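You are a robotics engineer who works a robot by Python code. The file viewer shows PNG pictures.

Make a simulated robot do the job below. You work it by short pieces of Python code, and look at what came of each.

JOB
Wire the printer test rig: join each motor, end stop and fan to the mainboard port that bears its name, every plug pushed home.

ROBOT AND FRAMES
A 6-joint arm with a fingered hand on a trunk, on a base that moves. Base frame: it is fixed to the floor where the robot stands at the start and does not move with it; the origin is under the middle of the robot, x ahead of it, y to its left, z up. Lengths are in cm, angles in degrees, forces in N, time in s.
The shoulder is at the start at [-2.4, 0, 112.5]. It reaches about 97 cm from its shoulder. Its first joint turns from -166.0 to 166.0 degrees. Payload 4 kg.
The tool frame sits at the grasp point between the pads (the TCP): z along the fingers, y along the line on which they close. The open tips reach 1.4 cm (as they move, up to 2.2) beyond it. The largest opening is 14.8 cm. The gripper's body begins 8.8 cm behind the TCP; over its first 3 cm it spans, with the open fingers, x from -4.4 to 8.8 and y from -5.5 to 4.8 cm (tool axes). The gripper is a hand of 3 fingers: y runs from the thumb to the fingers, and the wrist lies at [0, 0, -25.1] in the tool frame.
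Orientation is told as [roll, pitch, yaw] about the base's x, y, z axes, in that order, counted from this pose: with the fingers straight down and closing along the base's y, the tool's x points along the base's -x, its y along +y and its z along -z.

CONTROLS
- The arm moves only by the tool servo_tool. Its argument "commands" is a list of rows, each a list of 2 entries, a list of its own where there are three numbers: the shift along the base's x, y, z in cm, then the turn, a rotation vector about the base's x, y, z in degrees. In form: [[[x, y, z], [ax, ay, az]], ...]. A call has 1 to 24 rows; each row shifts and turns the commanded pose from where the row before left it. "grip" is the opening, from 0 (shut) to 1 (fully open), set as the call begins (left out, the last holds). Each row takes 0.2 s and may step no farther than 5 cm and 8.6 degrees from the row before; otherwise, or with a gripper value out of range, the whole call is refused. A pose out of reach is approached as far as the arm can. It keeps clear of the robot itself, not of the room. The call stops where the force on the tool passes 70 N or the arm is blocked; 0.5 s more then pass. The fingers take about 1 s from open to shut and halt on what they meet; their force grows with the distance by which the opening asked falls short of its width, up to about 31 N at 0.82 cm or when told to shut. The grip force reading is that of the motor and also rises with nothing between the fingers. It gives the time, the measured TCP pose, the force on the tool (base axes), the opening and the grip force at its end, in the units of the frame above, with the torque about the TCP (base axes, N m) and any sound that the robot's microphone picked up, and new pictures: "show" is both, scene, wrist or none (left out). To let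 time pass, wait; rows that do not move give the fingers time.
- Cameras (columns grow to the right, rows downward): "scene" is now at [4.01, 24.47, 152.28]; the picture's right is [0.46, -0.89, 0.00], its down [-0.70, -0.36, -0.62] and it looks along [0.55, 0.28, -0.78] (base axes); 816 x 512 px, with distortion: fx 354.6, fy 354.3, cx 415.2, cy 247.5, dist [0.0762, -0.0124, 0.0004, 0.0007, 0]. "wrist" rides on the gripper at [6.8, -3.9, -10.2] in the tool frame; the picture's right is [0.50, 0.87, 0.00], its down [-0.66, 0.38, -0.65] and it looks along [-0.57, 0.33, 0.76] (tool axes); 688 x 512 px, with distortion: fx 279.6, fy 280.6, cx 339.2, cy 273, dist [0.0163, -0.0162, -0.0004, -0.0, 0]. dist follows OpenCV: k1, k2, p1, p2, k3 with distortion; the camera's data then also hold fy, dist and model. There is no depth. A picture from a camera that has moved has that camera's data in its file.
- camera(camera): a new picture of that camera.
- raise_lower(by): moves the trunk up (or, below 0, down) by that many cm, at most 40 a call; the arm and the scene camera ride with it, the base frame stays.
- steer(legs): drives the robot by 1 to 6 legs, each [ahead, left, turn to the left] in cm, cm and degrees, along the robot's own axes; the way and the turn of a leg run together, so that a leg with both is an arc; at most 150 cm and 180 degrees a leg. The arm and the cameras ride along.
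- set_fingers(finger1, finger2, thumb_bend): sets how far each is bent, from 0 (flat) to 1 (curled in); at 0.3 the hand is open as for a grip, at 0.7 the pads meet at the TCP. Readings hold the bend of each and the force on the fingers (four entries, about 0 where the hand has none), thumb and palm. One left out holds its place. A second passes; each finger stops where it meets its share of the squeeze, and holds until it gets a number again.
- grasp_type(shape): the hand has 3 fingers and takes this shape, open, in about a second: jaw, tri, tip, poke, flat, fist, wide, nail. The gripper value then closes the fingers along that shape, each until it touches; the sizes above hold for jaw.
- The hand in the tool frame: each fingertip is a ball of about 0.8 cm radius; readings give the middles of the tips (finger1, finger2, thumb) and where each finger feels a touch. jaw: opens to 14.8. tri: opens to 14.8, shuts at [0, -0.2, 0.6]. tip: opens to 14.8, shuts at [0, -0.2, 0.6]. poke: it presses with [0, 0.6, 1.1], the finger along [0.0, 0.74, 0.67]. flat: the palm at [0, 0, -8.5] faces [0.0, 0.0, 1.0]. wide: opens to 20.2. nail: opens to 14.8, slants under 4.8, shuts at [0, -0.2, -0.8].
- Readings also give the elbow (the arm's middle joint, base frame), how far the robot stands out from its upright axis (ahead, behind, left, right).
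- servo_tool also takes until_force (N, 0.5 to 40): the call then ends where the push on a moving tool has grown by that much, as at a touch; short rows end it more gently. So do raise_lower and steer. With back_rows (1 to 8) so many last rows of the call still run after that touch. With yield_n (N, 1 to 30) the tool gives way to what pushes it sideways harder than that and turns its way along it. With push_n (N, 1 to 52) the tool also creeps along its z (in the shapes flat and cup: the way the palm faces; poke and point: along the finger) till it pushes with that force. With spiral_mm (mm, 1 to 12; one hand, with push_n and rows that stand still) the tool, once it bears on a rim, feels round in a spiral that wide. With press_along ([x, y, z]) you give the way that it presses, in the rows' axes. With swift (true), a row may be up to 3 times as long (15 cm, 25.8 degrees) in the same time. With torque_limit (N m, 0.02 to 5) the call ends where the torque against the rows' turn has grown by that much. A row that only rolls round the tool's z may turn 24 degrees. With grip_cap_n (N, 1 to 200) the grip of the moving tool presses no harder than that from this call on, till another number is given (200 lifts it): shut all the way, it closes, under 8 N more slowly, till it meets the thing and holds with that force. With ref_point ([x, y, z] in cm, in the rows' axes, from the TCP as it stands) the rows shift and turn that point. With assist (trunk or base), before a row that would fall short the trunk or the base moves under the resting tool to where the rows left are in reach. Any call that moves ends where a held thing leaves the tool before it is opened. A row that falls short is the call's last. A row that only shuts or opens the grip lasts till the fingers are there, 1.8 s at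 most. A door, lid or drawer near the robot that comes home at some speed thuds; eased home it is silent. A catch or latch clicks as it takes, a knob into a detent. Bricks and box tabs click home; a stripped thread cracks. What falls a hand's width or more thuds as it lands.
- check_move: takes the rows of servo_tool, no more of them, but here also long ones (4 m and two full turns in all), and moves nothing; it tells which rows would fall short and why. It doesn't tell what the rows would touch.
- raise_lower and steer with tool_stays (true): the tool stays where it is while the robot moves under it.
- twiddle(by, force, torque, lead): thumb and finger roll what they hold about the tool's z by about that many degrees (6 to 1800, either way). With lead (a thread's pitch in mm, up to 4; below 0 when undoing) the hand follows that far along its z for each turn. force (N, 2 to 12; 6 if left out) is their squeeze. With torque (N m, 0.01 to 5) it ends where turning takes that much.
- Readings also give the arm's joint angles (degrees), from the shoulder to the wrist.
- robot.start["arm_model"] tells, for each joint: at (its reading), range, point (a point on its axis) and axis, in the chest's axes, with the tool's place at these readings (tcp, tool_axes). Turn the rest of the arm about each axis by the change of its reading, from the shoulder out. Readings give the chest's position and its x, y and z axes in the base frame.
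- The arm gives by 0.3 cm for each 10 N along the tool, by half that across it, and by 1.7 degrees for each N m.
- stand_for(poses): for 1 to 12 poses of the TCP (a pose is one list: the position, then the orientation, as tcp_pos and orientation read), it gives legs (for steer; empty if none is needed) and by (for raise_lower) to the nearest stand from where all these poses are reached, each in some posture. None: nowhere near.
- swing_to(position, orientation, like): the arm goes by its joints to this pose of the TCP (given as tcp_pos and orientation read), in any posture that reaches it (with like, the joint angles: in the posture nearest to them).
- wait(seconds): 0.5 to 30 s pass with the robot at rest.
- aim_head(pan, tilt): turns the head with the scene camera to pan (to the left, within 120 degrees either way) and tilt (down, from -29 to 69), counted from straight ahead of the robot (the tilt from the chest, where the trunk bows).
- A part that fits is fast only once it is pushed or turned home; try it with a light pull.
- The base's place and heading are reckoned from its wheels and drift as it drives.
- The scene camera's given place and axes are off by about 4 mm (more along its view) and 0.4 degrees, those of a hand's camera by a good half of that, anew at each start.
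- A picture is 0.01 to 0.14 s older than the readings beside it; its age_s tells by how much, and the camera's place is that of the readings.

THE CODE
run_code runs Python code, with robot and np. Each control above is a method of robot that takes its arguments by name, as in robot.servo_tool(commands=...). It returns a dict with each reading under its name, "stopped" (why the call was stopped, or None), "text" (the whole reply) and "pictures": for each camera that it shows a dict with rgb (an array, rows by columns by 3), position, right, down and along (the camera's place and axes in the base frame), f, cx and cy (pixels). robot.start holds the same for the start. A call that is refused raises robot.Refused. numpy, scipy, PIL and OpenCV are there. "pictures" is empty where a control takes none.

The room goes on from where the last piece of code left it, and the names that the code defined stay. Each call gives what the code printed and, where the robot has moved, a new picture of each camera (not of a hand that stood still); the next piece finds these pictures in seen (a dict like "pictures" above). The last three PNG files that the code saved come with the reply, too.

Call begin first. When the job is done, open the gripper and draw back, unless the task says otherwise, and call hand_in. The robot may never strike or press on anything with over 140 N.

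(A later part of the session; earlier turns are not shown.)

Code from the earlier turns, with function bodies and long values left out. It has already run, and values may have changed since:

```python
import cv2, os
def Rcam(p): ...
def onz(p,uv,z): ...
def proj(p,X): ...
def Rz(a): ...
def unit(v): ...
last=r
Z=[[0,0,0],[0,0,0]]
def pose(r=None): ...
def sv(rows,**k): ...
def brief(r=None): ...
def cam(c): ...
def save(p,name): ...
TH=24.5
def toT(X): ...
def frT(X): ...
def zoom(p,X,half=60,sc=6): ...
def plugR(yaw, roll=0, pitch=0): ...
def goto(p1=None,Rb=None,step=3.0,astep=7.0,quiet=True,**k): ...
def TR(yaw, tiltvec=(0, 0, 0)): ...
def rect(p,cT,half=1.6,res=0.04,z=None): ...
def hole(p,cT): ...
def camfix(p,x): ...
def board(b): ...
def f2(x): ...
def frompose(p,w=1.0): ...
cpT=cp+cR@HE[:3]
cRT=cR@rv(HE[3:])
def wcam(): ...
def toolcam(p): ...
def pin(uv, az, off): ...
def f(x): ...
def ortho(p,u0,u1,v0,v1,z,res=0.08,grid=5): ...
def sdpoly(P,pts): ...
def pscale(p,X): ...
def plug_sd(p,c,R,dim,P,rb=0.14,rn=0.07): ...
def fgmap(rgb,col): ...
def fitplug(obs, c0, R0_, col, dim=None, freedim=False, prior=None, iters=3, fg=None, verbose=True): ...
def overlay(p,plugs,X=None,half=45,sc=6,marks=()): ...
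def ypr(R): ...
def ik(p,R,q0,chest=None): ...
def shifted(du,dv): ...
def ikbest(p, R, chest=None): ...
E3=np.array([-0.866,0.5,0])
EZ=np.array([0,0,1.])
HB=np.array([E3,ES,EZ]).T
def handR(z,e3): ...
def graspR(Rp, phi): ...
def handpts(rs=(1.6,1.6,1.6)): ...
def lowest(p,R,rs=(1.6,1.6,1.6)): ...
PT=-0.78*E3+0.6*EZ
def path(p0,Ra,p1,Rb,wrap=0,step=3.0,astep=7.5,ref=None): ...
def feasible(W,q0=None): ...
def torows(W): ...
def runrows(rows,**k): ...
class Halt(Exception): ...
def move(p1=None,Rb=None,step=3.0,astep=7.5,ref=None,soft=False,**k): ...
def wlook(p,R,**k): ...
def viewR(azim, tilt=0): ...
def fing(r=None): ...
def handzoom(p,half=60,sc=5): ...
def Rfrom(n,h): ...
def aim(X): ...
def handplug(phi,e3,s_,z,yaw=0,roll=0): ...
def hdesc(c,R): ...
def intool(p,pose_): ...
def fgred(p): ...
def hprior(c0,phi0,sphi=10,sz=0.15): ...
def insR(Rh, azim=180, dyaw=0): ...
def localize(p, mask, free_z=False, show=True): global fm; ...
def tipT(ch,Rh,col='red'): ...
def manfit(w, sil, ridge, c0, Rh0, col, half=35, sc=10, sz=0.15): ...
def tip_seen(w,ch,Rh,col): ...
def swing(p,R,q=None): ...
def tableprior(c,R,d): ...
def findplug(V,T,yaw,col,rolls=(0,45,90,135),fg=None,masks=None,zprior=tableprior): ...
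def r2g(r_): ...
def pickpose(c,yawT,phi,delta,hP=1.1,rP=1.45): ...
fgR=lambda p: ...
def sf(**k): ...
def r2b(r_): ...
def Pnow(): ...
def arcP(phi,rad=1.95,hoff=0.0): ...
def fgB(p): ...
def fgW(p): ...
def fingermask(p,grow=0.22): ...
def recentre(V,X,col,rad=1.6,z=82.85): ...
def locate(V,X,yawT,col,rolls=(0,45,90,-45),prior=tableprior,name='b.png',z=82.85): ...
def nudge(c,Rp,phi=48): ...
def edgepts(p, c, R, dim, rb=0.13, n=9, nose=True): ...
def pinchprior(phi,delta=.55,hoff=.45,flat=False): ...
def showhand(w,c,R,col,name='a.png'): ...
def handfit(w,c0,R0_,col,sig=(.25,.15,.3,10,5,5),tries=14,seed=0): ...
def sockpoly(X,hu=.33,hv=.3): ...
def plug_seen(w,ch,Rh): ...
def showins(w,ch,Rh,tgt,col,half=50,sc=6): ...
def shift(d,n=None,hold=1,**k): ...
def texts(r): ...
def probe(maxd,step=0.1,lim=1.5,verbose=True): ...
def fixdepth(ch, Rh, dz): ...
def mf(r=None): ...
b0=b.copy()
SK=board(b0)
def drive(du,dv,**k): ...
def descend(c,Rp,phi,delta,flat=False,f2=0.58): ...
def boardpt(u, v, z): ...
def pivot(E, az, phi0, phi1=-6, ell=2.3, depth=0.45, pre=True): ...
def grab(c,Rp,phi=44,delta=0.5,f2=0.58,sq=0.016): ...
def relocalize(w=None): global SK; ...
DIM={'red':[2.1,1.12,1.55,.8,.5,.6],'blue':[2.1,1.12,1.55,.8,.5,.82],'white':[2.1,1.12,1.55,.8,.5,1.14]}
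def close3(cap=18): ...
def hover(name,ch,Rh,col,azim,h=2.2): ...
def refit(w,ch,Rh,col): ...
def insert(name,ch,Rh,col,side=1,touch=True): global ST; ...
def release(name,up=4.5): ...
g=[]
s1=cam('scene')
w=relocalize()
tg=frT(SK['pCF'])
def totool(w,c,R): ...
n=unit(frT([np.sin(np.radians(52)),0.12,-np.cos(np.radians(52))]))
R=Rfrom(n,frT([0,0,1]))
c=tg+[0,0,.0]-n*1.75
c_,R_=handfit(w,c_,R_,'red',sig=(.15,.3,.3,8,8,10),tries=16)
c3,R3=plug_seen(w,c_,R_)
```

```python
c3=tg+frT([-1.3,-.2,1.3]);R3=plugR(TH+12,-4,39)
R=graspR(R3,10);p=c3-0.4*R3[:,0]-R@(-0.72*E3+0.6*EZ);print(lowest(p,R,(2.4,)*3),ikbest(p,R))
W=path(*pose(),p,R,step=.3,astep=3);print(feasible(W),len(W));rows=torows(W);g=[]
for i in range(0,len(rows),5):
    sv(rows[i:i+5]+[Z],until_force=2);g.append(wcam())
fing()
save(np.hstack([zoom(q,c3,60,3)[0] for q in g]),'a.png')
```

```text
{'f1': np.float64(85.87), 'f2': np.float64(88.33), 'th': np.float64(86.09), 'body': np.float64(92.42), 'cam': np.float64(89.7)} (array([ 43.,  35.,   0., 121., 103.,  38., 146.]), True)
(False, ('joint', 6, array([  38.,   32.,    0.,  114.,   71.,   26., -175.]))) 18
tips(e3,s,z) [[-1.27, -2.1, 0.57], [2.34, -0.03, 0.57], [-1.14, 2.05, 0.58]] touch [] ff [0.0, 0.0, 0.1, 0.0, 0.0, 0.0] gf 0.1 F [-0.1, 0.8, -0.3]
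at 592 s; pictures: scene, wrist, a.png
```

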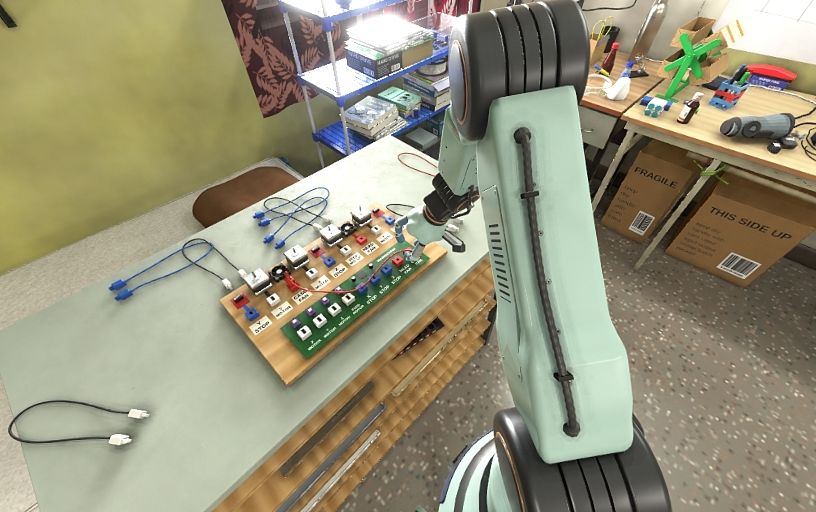

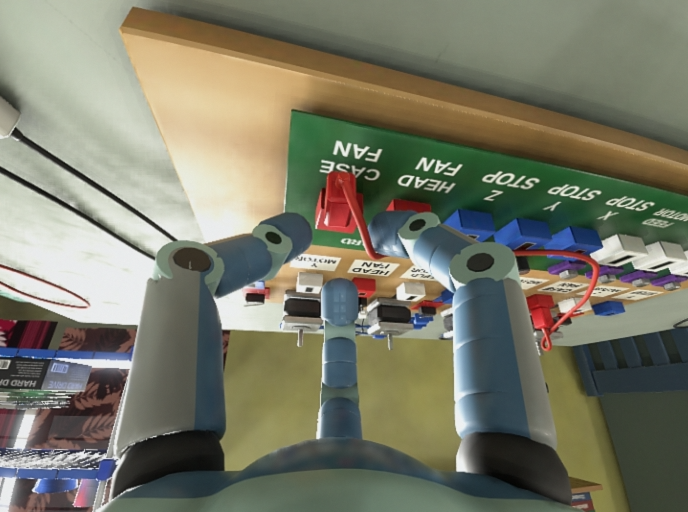

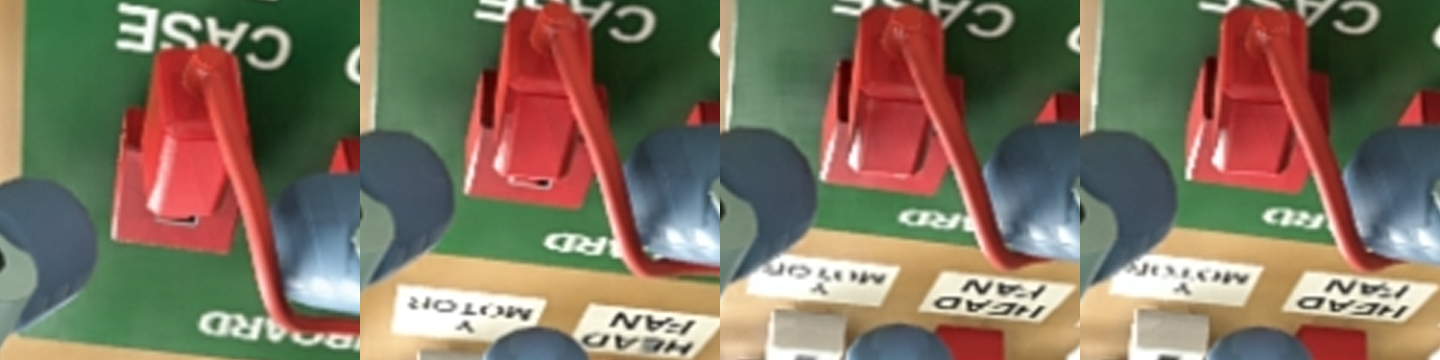

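```python
brief();w=wcam();s1=cam('scene')
n=unit(frT([np.sin(np.radians(70)),0.1,-np.cos(np.radians(70))]));R=Rfrom(n,frT([0,0,1]));c=onz(w,(337,200),86.5);print(toT(c-tg))
c_,R_=totool(w,c,R)
c_,R_=handfit(w,c_,R_,'red',sig=(.3,.3,.3,10,8,8),tries=16);c3,R3=plug_seen(w,c_,R_)
print(toT(c3-tg),ypr(R3),toT(c3+R3[:,0]*1.85-tg))
save(np.hstack([zoom(w,c3,45,6)[0],overlay(w,[(c3,R3,DIM['red'])],half=45,sc=6),zoom(s1,c3,18,15)[0]]),'a.png')
```

```text
t 592.1 p [45.99, 25.25, 88.35] o [13.6, -22.6, 4.2] F [-0.1, 0.8, -0.3] w 3.15 ff [0.0, 0.0, 0.1, 0.0, 0.0, 0.0] J [37.2, 32.2, 0.0, 113.2, 68.5, 25.8, -171.5]  
[-2.71 -0.68  0.81]
hand {'c': [-3.11, 0.06, 0.52], 'phi': 50.1, 'yaw': 12.5, 'roll': -1.1} tip [-1.72  0.46  1.67] [(-35.5, 50.1), (-34.7, 50.2), (-32.4, 53.9), (-30.6, 48.7)]
[-2.75 -0.68  0.85] [-0.5  13.29 -4.39] [-0.95 -0.7   0.42]
at 592 s; pictures: a.png
```

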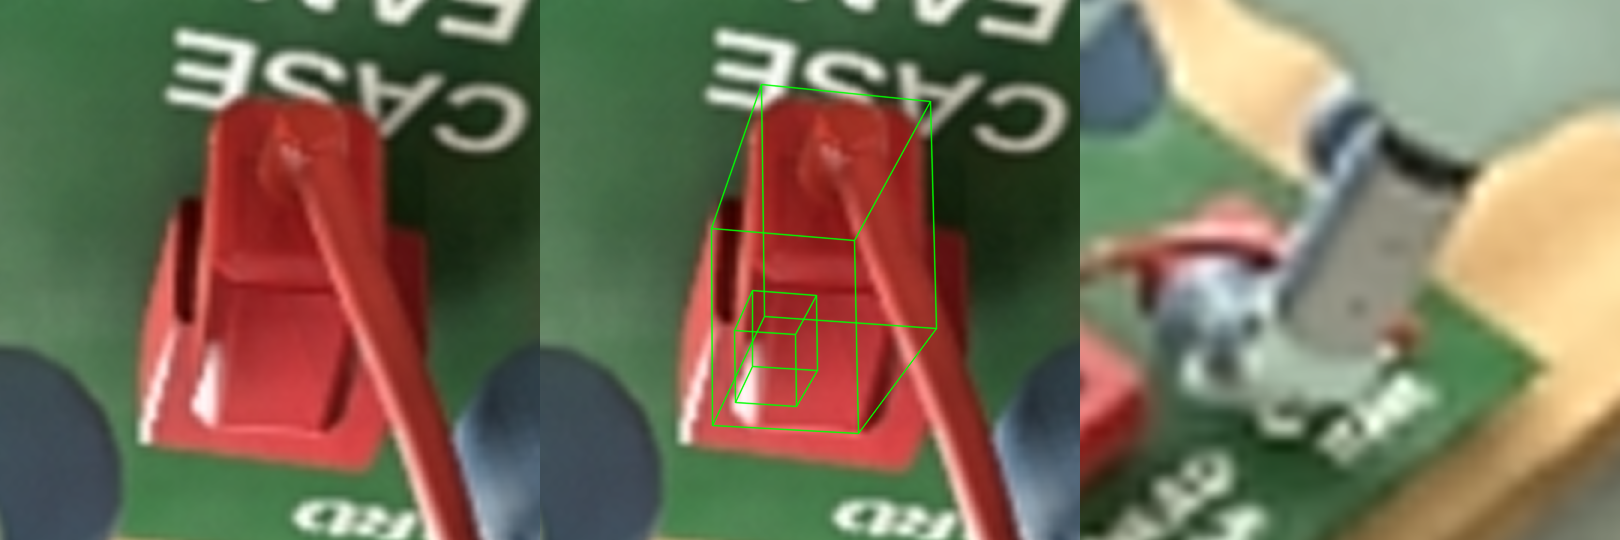

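```python
p_,R_=pose();Pw=p_+R_@(-0.72*E3+0.6*EZ);print(toT(Pw-tg))
goal=tg+frT([-2.5,-.5,0.35]);d=goal-Pw;g=[]
for k in range(3):
    W=path(*pose(),pose()[0]+d/3,R_@Rz(4*(k+1)),step=.3);ok,q=feasible(W);print(ok,q)
    if not ok: break
    sv(torows(W)+[Z],until_force=1.5);g.append(wcam());print(last['stopped'])
fing()
if g: save(np.hstack([handzoom(q,60,4) for q in g]),'a.png')
```

```text
[-0.67 -0.21  1.8 ]
True [  37.87   32.6     0.    113.88   70.19   25.83 -170.03]
None
True [  38.38   32.89    0.    114.63   72.     25.75 -168.53]
None
True [  38.83   33.21    0.    115.67   74.45   25.59 -167.66]
None
tips(e3,s,z) [[-1.27, -2.1, 0.57], [2.34, -0.03, 0.57], [-1.14, 2.05, 0.58]] touch [] ff [0.0, 0.0, 0.0, 0.1, 0.0, 0.0] gf 0.0 F [-0.1, -0.8, -0.4]
at 595 s; pictures: scene, wrist, a.png
```

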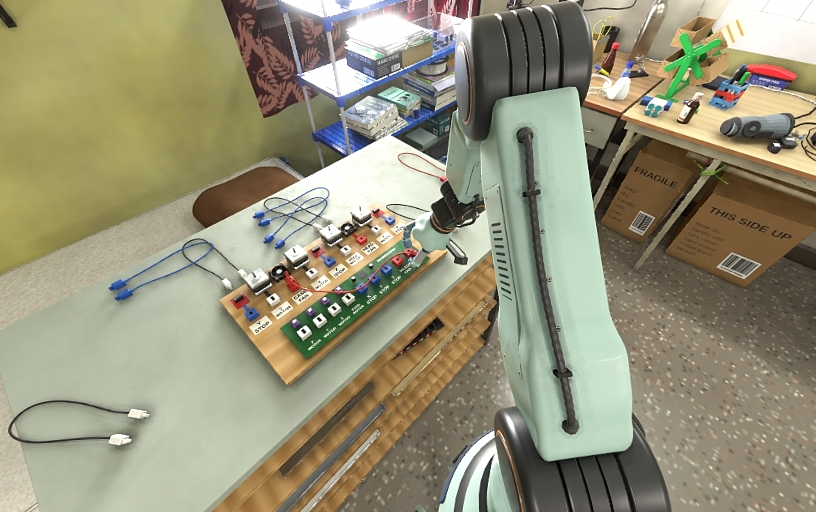

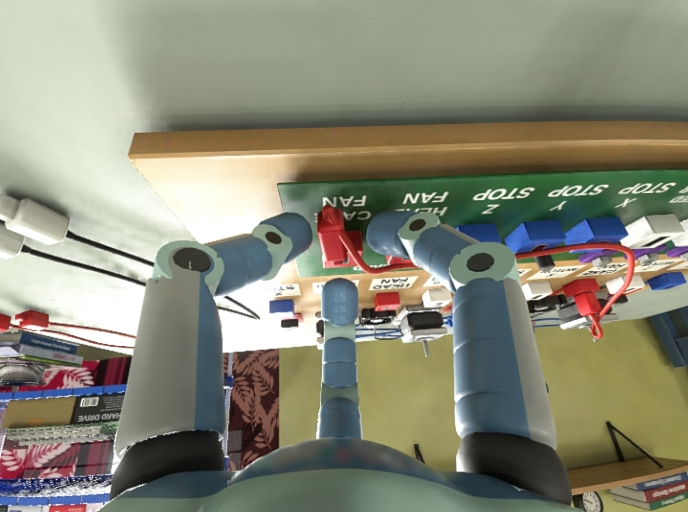

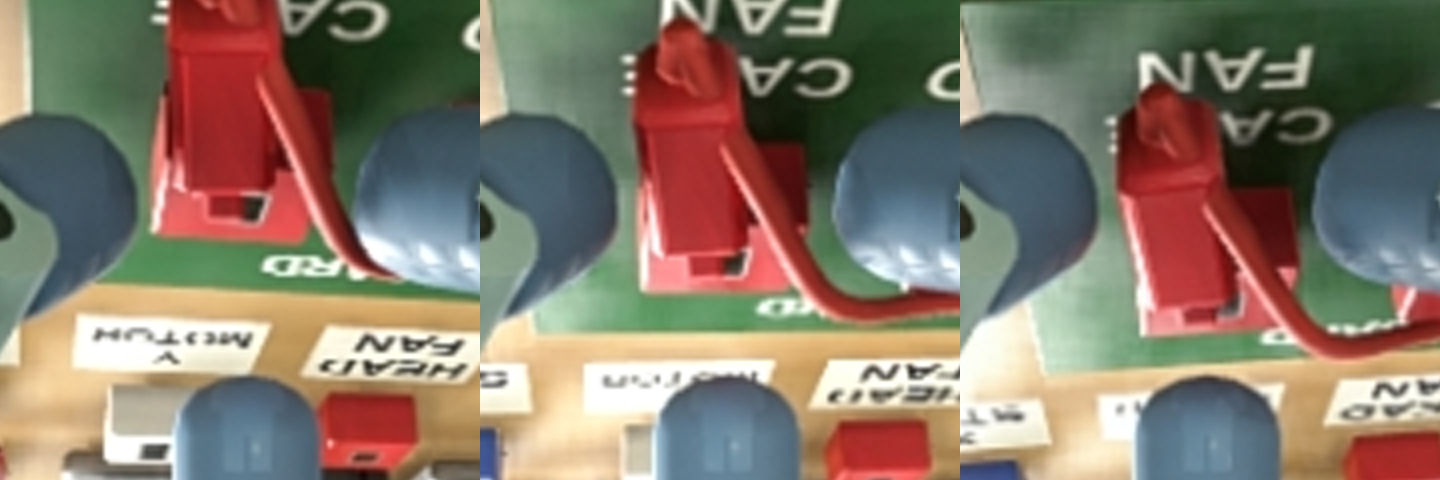

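```python
w=relocalize();tg=frT(SK['pCF']);c=onz(w,(330,229),85.45);print(toT(c-tg))
c_,R_=totool(w,c,plugR(TH+5,0,-20))
c_,R_=handfit(w,c_,R_,'red',sig=(.2,.15,.15,6,5,3),tries=16);c3,R3=plug_seen(w,c_,R_)
print(toT(c3-tg),ypr(R3),toT(c3+R3[:,0]*1.85-tg))
save(np.hstack([zoom(w,c3,45,6)[0],overlay(w,[(c3,R3,DIM['red'])],half=45,sc=6)]),'a.png')
```

```text
few holes []
[-2.7  -0.77 -0.24]
hand {'c': [-1.14, 0.27, 1.06], 'phi': 83.0, 'yaw': -7.7, 'roll': -4.6} tip [0.68 0.02 1.28] [(-33.6, 83.0), (-33.6, 82.9), (-33.6, 83.0), (-33.4, 82.8)]
[-2.59 -0.63 -0.07] [  8.02 -19.17  -2.11] [-0.86 -0.39  0.54]
at 595 s; pictures: a.png
```

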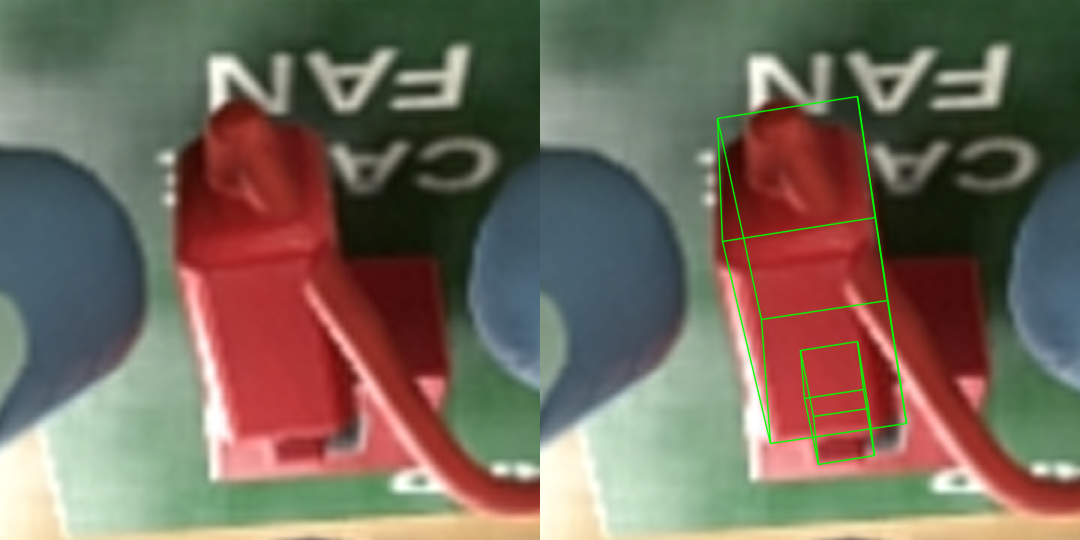

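```python
def tshift(e3,s_,z,**k): return shift(pose()[1]@HB@np.array([e3,s_,z]),n=4,**k)
sf(finger1=0.635,thumb_bend=0.635,finger2=0.5)
tshift(-0.5,0.25,0.55,until_force=1.0);print(last['stopped']);g=[wcam()]
sf(finger1=0.665,thumb_bend=0.665);sf(finger1=0.684,thumb_bend=0.678);fing();g.append(wcam())
shift(frT([-.5,0,.8]),n=3);fing();g.append(wcam())
save(np.hstack([handzoom(q,45,4) for q in g]),'a.png')
for az,tl in ((135,45),(135,10)):
    for dv in (0,10,20,-10):
        print(az,tl,dv,ikbest(boardpt(47.1,43.6,85),viewR(az,tl),shifted(0,dv)))
brief()
```

```text
stopped in row 4: the force on the tool changed by as much as was asked; the commanded pose now lies on the row's line, as far along as the tool got
tips(e3,s,z) [[-0.8, -1.3, 0.8], [4.38, 0.02, 0.58], [-0.64, 1.2, 0.58]] touch [[-0.78, -0.6, 0.66], None, [-0.68, 0.64, 0.74]] ff [2.3, 0.0, 0.0, 0.0, 2.0, 0.0] gf 1.2 F [-1.1, -0.3, 0.8]
tips(e3,s,z) [[-0.8, -1.3, 0.8], [4.38, 0.02, 0.58], [-0.64, 1.2, 0.58]] touch [[-0.81, -0.71, 0.64], None, [-0.73, 0.54, 0.71]] ff [2.1, 0.0, 0.0, 0.0, 2.2, 0.1] gf 2.3 F [0.3, 0.4, -0.5]
135 45 0 (array([-41.,  40.,   0., 124., -85.,  50., 106.]), True)
135 45 10 (array([ -29.,   36.,    0.,  135., -104.,   48.,  116.]), True)
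135 45 20 (array([ -12.,   35.,    0.,  141., -125.,   48.,  122.]), True)
135 45 -10 (array([-50.,  45.,   0., 110., -70.,  55.,  96.]), True)
135 10 0 (array([-24.,  30.,   0., 121., -34.,  22.,  40.]), True)
135 10 10 (array([-10.,  27.,   0., 126., -36.,  16.,  29.]), True)
135 10 20 (array([  4.,  27.,   0., 127., -28.,  13.,   8.]), True)
135 10 -10 (array([-35.,  35.,   0., 111., -30.,  30.,  45.]), True)
t 601.4 p [43.86, 23.88, 87.35] o [17.9, -19.4, -8.1] F [0.3, 0.4, -0.5] w 0.99 ff [2.1, 0.0, 0.0, 0.0, 2.2, 0.1] J [39.4, 32.3, 0.0, 116.5, 74.0, 25.8, -167.8]
at 601 s; pictures: scene, wrist, a.png
```

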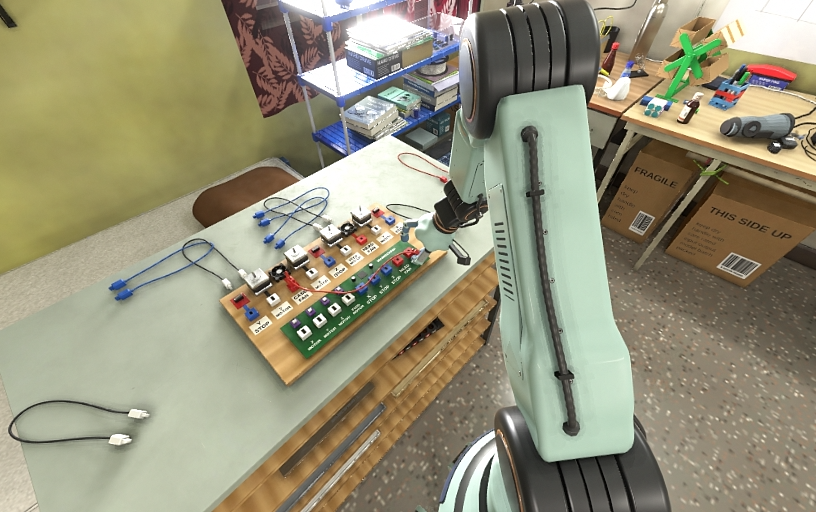

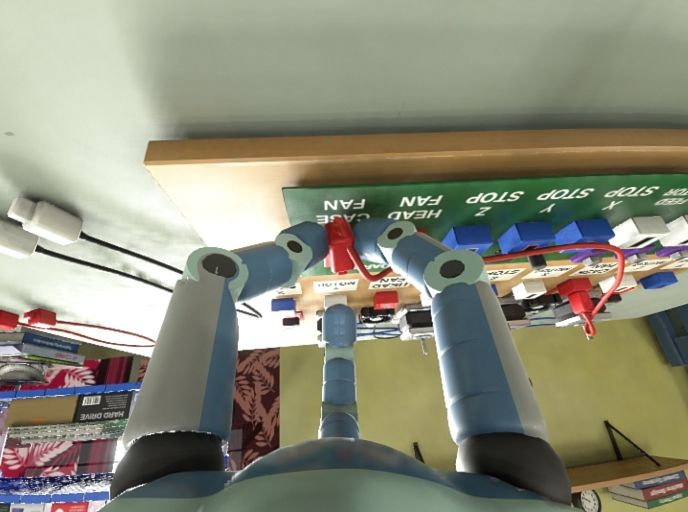

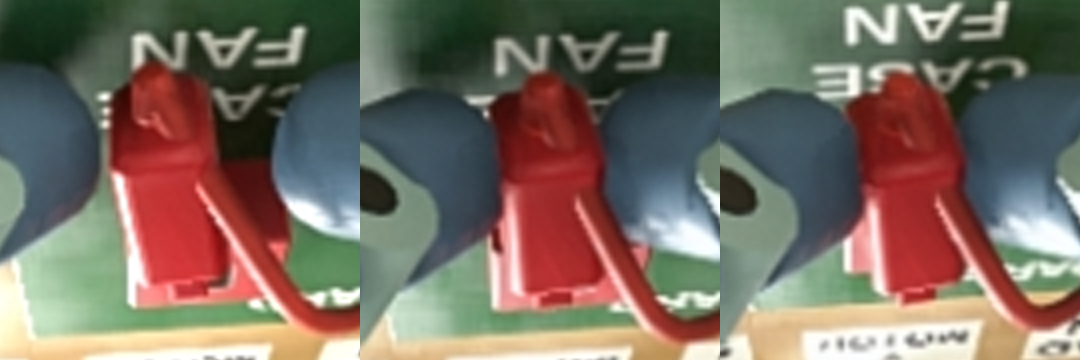

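```python
sv([Z],grip_cap_n=200);sf(finger1=0.683,thumb_bend=0.677);fing()
move(frT([47,6,91]),viewR(180,10),step=1,astep=5)
move(frT([46,25,96]),viewR(160,12),step=2)
move(frT([44.5,46,88]),viewR(135,12),step=2);brief();fing()
w=relocalize()
ch,Rh=handfit(w,*pinchprior(76,delta=.35,hoff=.2),'red',sig=(.25,.15,.25,8,6,6));showhand(w,ch,Rh,'red')
```

```text
tips(e3,s,z) [[-0.7, -1.48, 0.47], [4.38, 0.02, 0.58], [-0.62, 0.93, 0.36]] touch [[-0.64, -0.77, 0.36], None, [-0.56, 0.47, 0.41]] ff [5.5, 0.0, 0.1, 0.0, 5.4, 0.0] gf 4.8 F [0.4, -0.1, 0.2]
t 609.8 p [21.46, 60.28, 87.96] o [6.1, -10.4, -51.1] F [-1.1, -0.5, -0.1] w 0.86 ff [5.3, 0.0, 0.0, 0.0, 5.4, 0.1] J [-29.7, 25.1, 0.0, 123.3, -37.0, 26.3, 47.6]  
tips(e3,s,z) [[-0.68, -1.43, 0.46], [4.39, 0.0, 0.59], [-0.62, 0.93, 0.36]] touch [[-0.55, -0.8, 0.42], None, [-0.56, 0.31, 0.41]] ff [5.3, 0.0, 0.0, 0.0, 5.4, 0.1] gf 5.3 F [-1.1, -0.5, -0.1]
few holes []
hand {'c': [-0.46, -0.28, 0.54], 'phi': 72.5, 'yaw': -4.5, 'roll': -7.1} tip [ 1.29 -0.42  1.09] [(-32.0, 72.5), (-31.7, 73.3), (-29.9, 73.4), (-29.7, 81.1)]
at 610 s; pictures: scene, wrist, a.png
```

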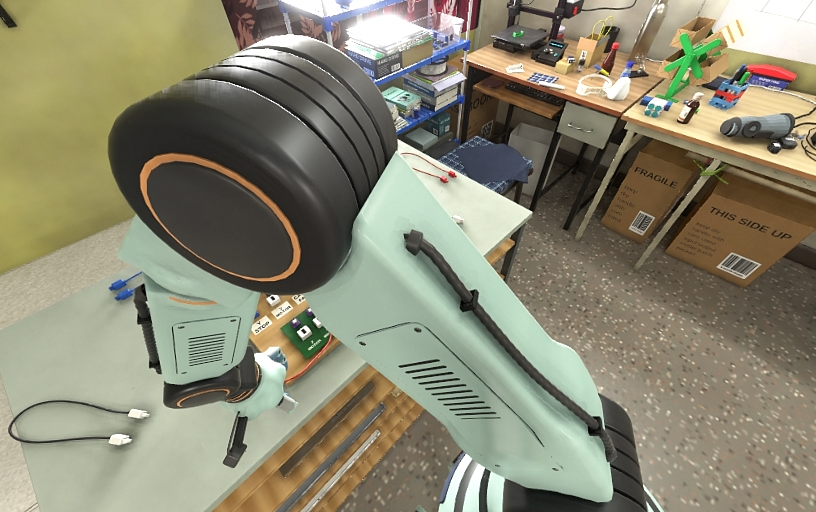

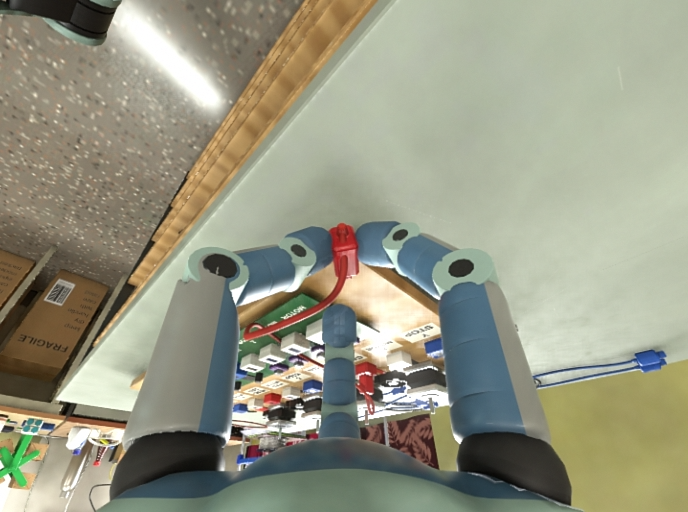

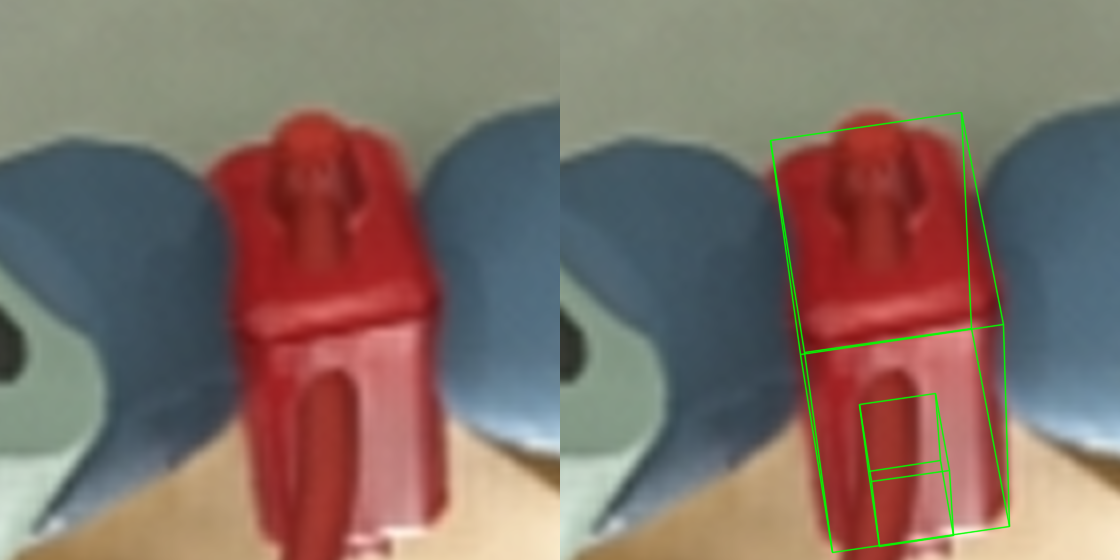

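```python
E=boardpt(47.1,43.6,83.8);print(toT(E))
im=ortho(w,42,56,34,48,83.8,0.025,2);e=toT(E);cv2.drawMarker(im,(int((48-e[1])/.025),int((56-e[0])/.025)),(255,255,0),0,200,1);save(im,'b.png')
def place_corner(E,azn,ch,Rh,half_h=0.775,over=0.3):
    # azn: table azimuth of the nose (into the board)
    Rp=plugR(TH+azn+b0[3]);R=Rp@Rh.T;c=E+Rp[:,0]*(1.05-over)+[0,0,half_h];p=c-R@ch
    move(p+[0,0,1.2],R,step=1,astep=4);shift([0,0,-.7])
    r=sv([[[0,0,-.1],[0,0,0]]]*10,until_force=1.0);print('placed',r['stopped'] is not None,toT(pose()[0]-p));return c,Rp
c3,R3=place_corner(E,-45,ch,Rh)
g=[wcam()];sf(finger1=0.64,thumb_bend=0.64);g.append(wcam());fing()
save(np.hstack([handzoom(q,60,4) for q in g]),'a.png')
```

```text
[46.88 43.53 83.8 ]
placed True [-0.    0.11  0.16]
tips(e3,s,z) [[-0.98, -1.72, 0.52], [4.39, 0.0, 0.59], [-0.87, 1.55, 0.6]] touch [] ff [0.0, 0.0, 0.0, 0.1, 0.0, 0.1] gf 0.1 F [1.1, -0.5, -0.3]
at 615 s; pictures: scene, wrist, b.png, a.png
```

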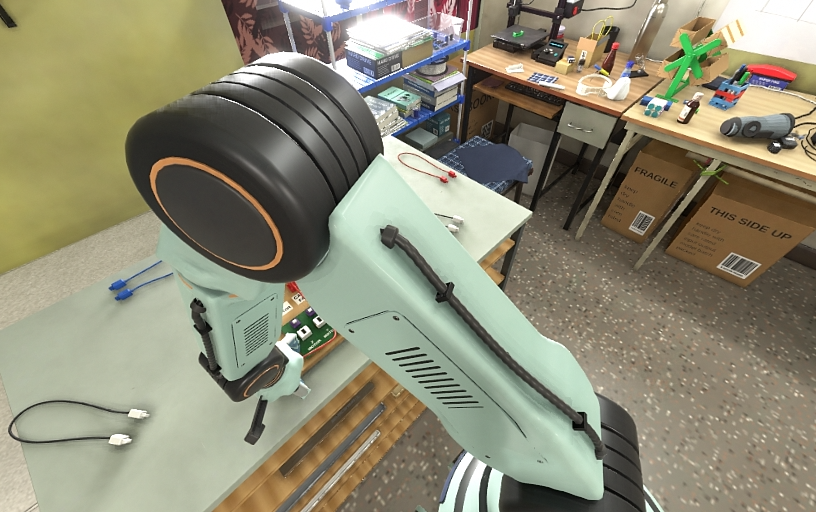

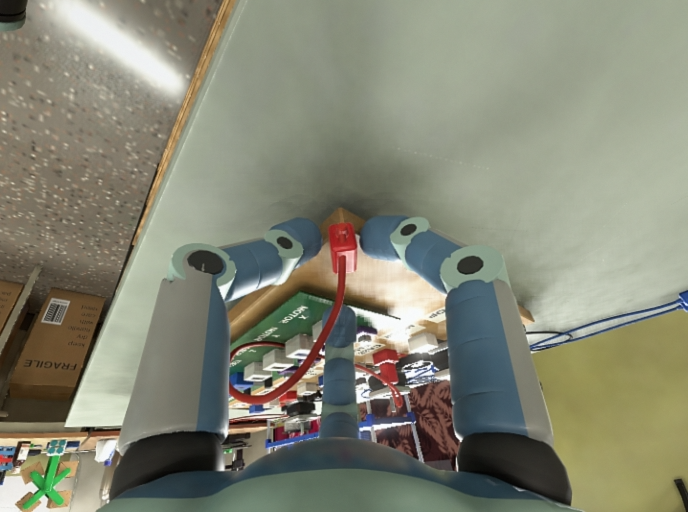

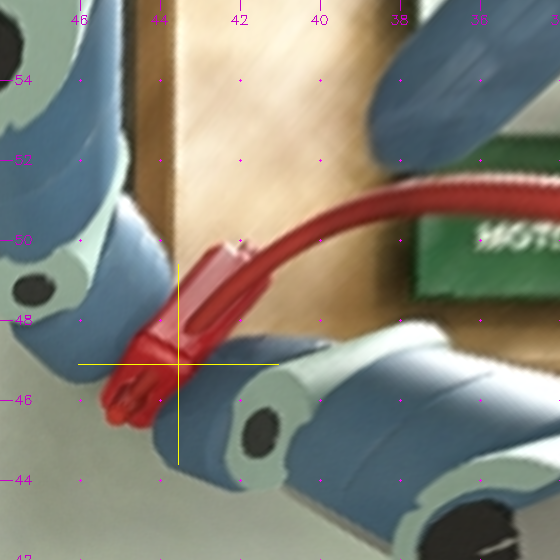

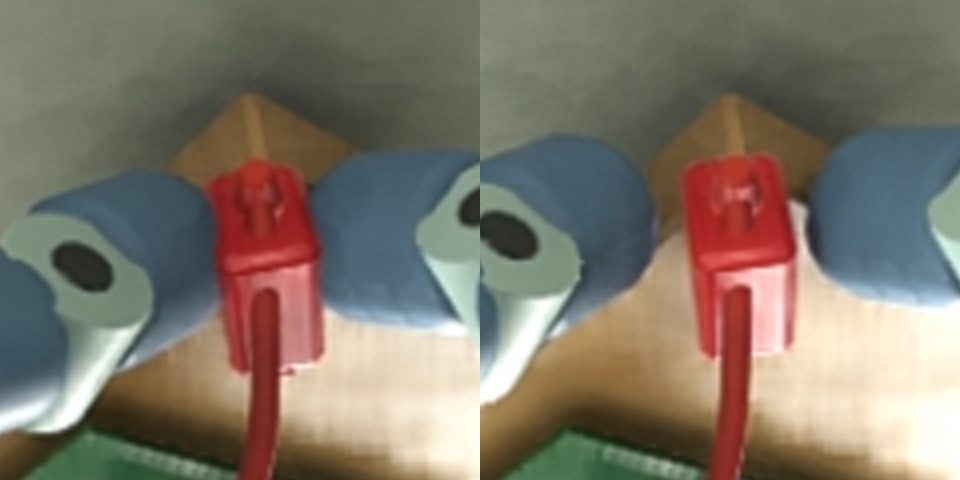

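```python
def onplane(w,c,R,z):
    o=w['position'];return o+(c-o)*(z-o[2])/(c[2]-o[2])
def seeplug(w,c,R,col,zc,sig=(.2,.2,.15,3,6,4),name='b.png'):
    c_,R_=handfit(w,*totool(w,c,R),col,sig=sig,tries=8);c,R=plug_seen(w,c_,R_)
    if name: save(np.hstack([zoom(w,c,40,5)[0],overlay(w,[(c,R,DIM[col])],half=40,sc=5)]),name)
    return c,R
w=g[-1];c4,R4=seeplug(w,c3,R3,'red',84.575);print(toT(c4-c3),ypr(R4));c4=onplane(w,c4,R4,84.575);print(toT(c4-c3))
def regrip(c,Rp,phi=42,delta=0.5,hoff=-0.1,flat=False):
    Rq=plugR(TH+ypr(Rp)[0]);R=graspR(Rq,phi);rP=1.75 if flat else 1.5
    p=c-delta*Rq[:,0]+hoff*Rq[:,2]-R@(-rP/2*E3+0.6*EZ)
    move(p+[0,0,.3],R,step=.5,astep=4,ref=PT);w=wcam();err=w['position']+Rcam(w)@cRT.T@(-cpT)-p
    r=shift(-err,n=4,until_force=1.2);print('regrip',r['stopped'],toT(err));g=[wcam()]
    bc=0.651 if flat else 0.665
    sf(finger1=bc,thumb_bend=bc);sf(finger1=bc+.018,thumb_bend=bc+.013);fing();g.append(wcam())
    r=shift([0,0,1.5],n=4);fing();g.append(wcam());save(np.hstack([handzoom(q,45,4) for q in g]),'a.png')
    if r['stopped'] or min(r['finger forces'][0],r['finger forces'][4])<2: raise Halt('not held %s'%r['stopped'])
sf(finger2=0.63)
regrip(c4,R4);brief()
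```

```text
hand {'c': [-0.61, -0.2, 0.45], 'phi': 69.8, 'yaw': -2.7, 'roll': -6.7} tip [ 1.13 -0.28  1.09] [(-28.0, 69.8), (-28.0, 69.7), (-27.5, 71.0), (-25.5, 75.8)]
[-0.14  0.15  0.16] [-46.66   2.84   0.52]
[ 0.01 -0.    0.  ]
regrip None [ 0.06 -0.1   0.2 ]
tips(e3,s,z) [[-0.58, -1.16, 0.68], [2.18, -0.09, 0.52], [-0.67, 1.15, 0.56]] touch [[-0.69, -0.7, 1.04], None, [-0.66, 0.7, 0.66]] ff [9.2, 0.0, 0.0, 0.0, 5.7, 0.1] gf 7.3 F [-0.5, 4.3, 0.1]
tips(e3,s,z) [[-0.59, -1.01, 0.49], [2.18, -0.09, 0.52], [-0.76, 1.29, 0.61]] touch [[-0.72, -0.52, 0.6], None, [-0.62, 0.69, 0.6]] ff [7.8, 0.1, 0.0, 0.0, 7.7, 0.0] gf 8.1 F [0.0, 0.0, 0.5]
t 622.3 p [24.83, 59.1, 86.98] o [29.4, -40.1, -63.3] F [0.0, 0.0, 0.5] w 0.8 ff [7.8, 0.1, 0.0, 0.0, 7.7, 0.0] J [-42.4, 38.5, 0.0, 123.2, -82.1, 54.0, 104.6]
at 622 s; pictures: scene, wrist, b.png, a.png
```

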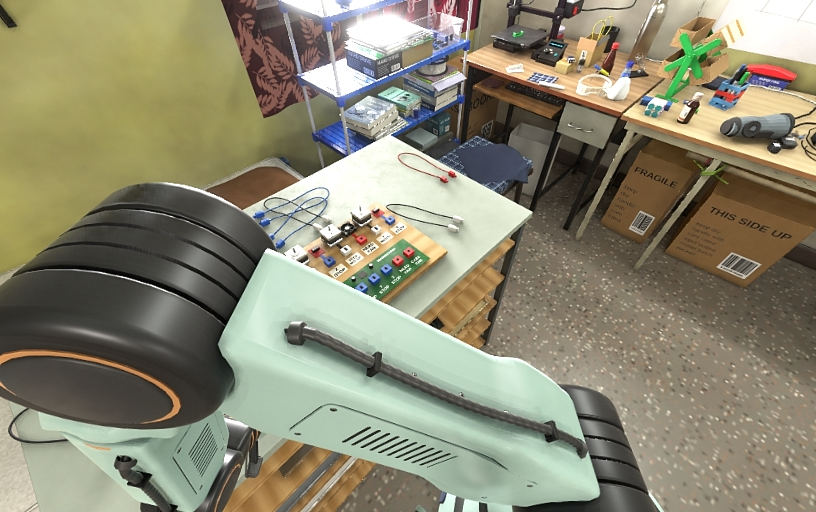

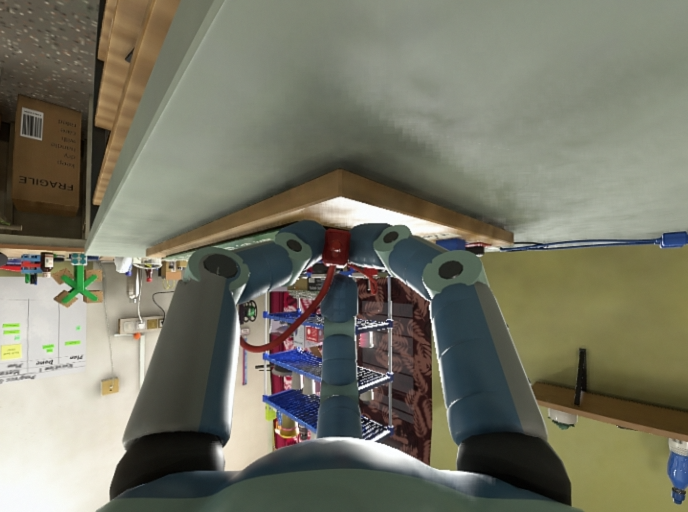

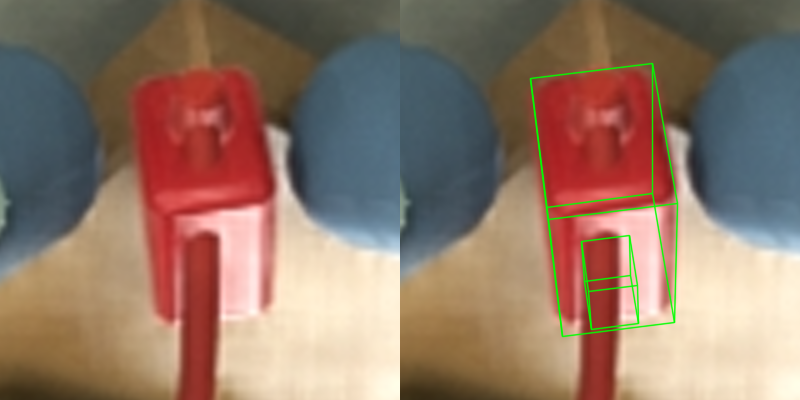

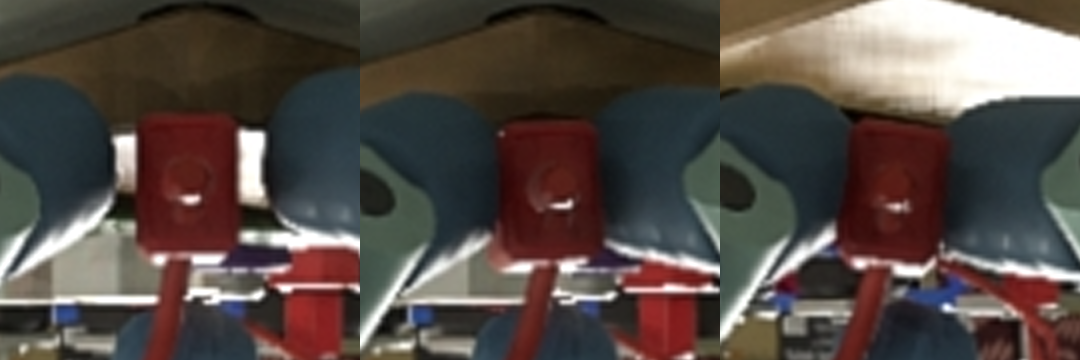

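```python
move(frT([48,42,92]),viewR(140,25),step=1.5,astep=5)
move(frT([50,30,104]),viewR(180,0),step=2,astep=5)
move(frT([48,14,101]),viewR(180,0),step=2);w=relocalize()
move(frT([44.5,3,89]),viewR(180,0),step=1.2)
w=pivot(boardpt(46.85,3,83.8),180,42,depth=0.38,ell=2.3)
w=close3()
ch,Rh=handfit(w,*pinchprior(5,delta=.5,hoff=.1),'red',sig=(.15,.15,.3,10,5,5));showhand(w,ch,Rh,'red')
```

```text
board [ 0.08 -0.03  0.12  0.03] ['pXM', 'pYM', 'pZM', 'pFM', 'pXS', 'pYS', 'pZS', 'pHF', 'pCF', 'dYS', 'dZS', 'dHF'] rms px 0.35
wall at 1.78 expected 1.54 True
[(2.5, 0.8, 7.7), (1.6, 0.7, 7.3), (2.6, 0.6, 7.0), (1.7, 0.3, 7.7), (2.3, 0.2, 7.6), (2.3, 0.1, 7.4)]
tips(e3,s,z) [[-0.5, -0.96, 0.47], [2.05, 0.04, 0.55], [-0.76, 1.29, 0.61]] touch [[-0.51, -0.42, 0.54], None, [-0.66, 0.76, 0.62]] ff [7.6, 0.1, 0.1, 0.1, 7.5, 0.0] gf 7.0 F [-0.8, 0.1, -0.9]
tips(e3,s,z) [[-0.45, -1.18, 0.53], [0.43, 0.06, 0.48], [-0.6, 1.0, 0.5]] touch [[-0.47, -0.7, 0.53], [-0.13, -0.01, 0.46], [-0.53, 0.6, 0.67]] ff [11.2, 10.5, 0.0, 0.0, 11.5, 0.0] gf 12.7 F [-0.1, 0.6, 0.5]
hand {'c': [-0.88, -0.09, 0.88], 'phi': 5.2, 'yaw': 1.6, 'roll': 1.1} tip [-0.72 -0.04  2.72] [(-33.3, 5.2), (-32.8, 4.0), (-32.5, 4.1), (-31.0, -3.3)]
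at 647 s; pictures: scene, wrist, b.png, a.png
```

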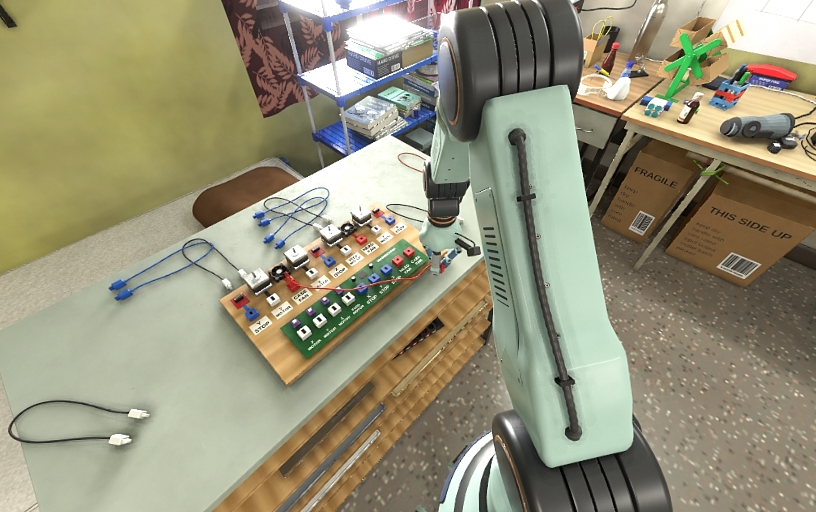

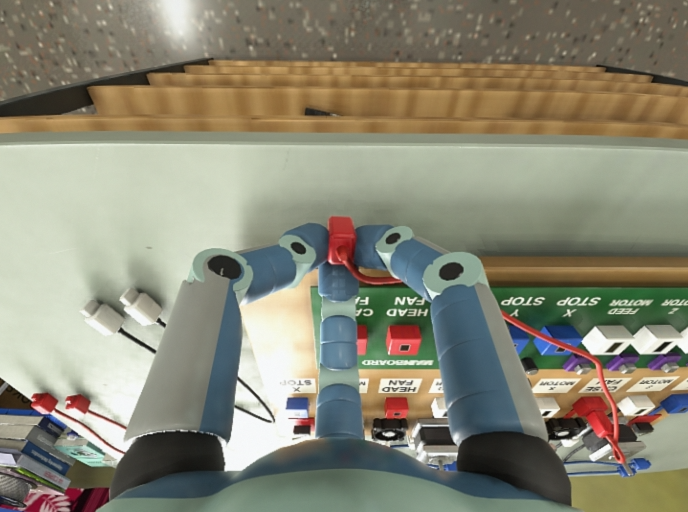

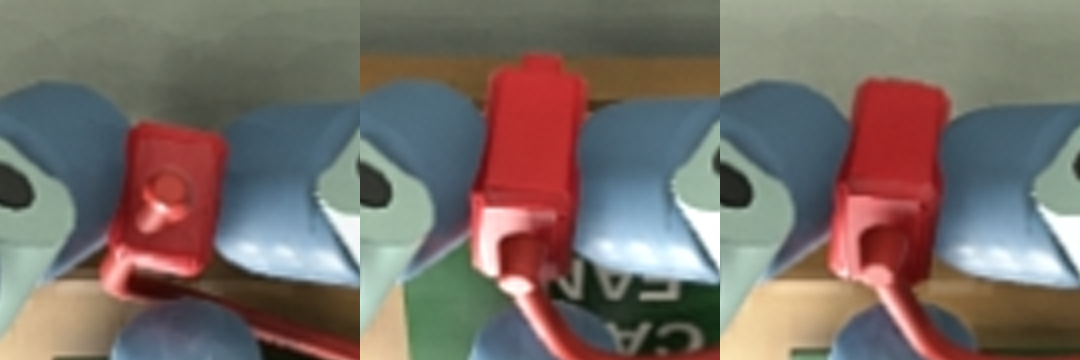

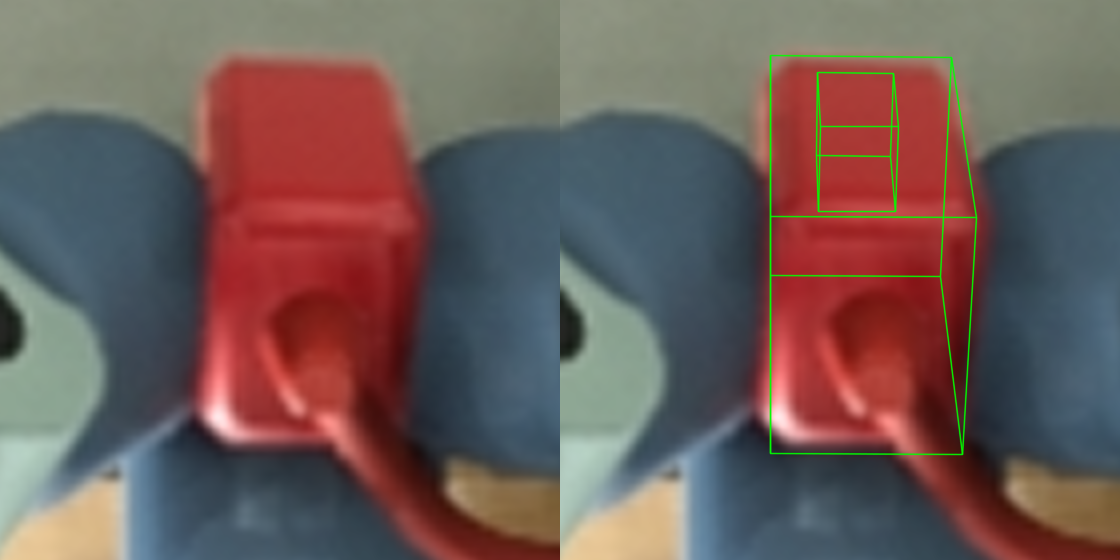

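```python
err=hover('pCF',ch,Rh,'red',0)
ok=insert('pCF',ch,Rh,'red',side=-1)
if ok: release('pCF');save(zoom(wcam(),frT(SK['pCF']),70,5)[0],'c.png')
```

```text
board [ 0.01  0.03 -0.13  0.02] ['pXS', 'pYS', 'pZS', 'pHF', 'pCF', 'dHF', 'dXS'] rms px 0.11
tip-hole [-0.2  -0.25  2.05] [27.8, 38.8, 0.0, 87.2, 3.2, 52.7, -91.0]
board [-0.   -0.   -0.    0.02] ['pXS', 'pYS', 'pZS', 'pHF', 'pCF', 'dHF', 'dXS'] rms px 0.1
hand {'c': [-0.92, -0.09, 0.87], 'phi': 4.5, 'yaw': 1.4, 'roll': 1.5} tip [-0.77 -0.05  2.72] [(-33.9, 4.5), (-33.9, 4.5), (-32.8, 4.8)]
board [-0.03 -0.02  0.03 -0.03] ['pYS', 'pZS', 'pHF', 'dHF', 'dXS'] rms px 0.08
hand {'c': [-0.92, -0.11, 0.86], 'phi': 4.2, 'yaw': 0.3, 'roll': 2.6} tip [-0.78 -0.1   2.71] [(-31.4, 4.2), (-31.4, 4.2), (-29.9, 3.8)]
touch after 0.5 [0.17 0.44 1.3 ] tip-hole [ 0.15 -0.64  0.01] depth fix -0.04
board [ 0.04 -0.01 -0.08  0.05] ['pYS', 'pZS', 'dHF'] rms px 0.07
hand {'c': [-0.92, -0.09, 0.9], 'phi': 3.9, 'yaw': 0.9, 'roll': 2.3} tip [-0.79 -0.06  2.74] [(-32.7, 3.9), (-32.7, 4.0), (-30.0, 2.1)]
over hole [ 0.03 -0.05  0.47]
board [ 0.01 -0.03  0.02 -0.01] ['pYS', 'pZS', 'dHF'] rms px 0.04
hand {'c': [-0.91, -0.1, 0.89], 'phi': 4.4, 'yaw': 0.9, 'roll': 2.3} tip [-0.77 -0.07  2.73] [(-33.5, 4.4), (-33.5, 4.3), (-32.4, 4.4)]
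over hole [-0.    0.05  0.43]
0.2/0.0/-0.1 0.2/0.0/0.1 -0.1/-0.2/0.3 -0.5/-0.3/1.4 0.5/-1.0/1.8 0.4/-0.9/1.4 1.0/-0.6/3.5 0.9/0.3/5.1 2.3/1.0/8.7 0.6/0.6/8.4 -0.0/-0.9/9.4 0.8/-1.3/10.8 0.8/0.5/9.1 -0.0/0.1/7.3*['heard: snap']
home force [ 1.01  1.67 15.06] []
board [-0.13  0.09  0.1   0.01] ['pYS', 'pZS', 'dHF'] rms px 0.03
hand {'c': [-0.97, -0.22, 0.88], 'phi': 3.0, 'yaw': 2.5, 'roll': 7.0} tip [-0.87 -0.14  2.73] [(-23.1, 3.0), (-23.1, 3.0), (-22.4, 3.2)]
end tip-hole [ 0.11  0.04 -1.05] snap True
tips(e3,s,z) [[-0.24, -1.19, 0.6], [0.13, 0.02, 0.3], [-0.62, 1.04, 0.54]] touch [[-0.31, -0.66, 0.5], [-0.39, 0.02, 0.4], [-0.52, 0.54, 0.5]] ff [17.1, 16.5, 0.0, 0.1, 16.4, 0.0] gf 17.9 F [-0.4, 2.1, 15.7]
pull [ 2.34  1.45 -1.73] []
up None [0.0, 0.0, 0.0, 0.0, 0.1, 0.1]
at 682 s; pictures: scene, wrist, b.png, a.png, c.png
```

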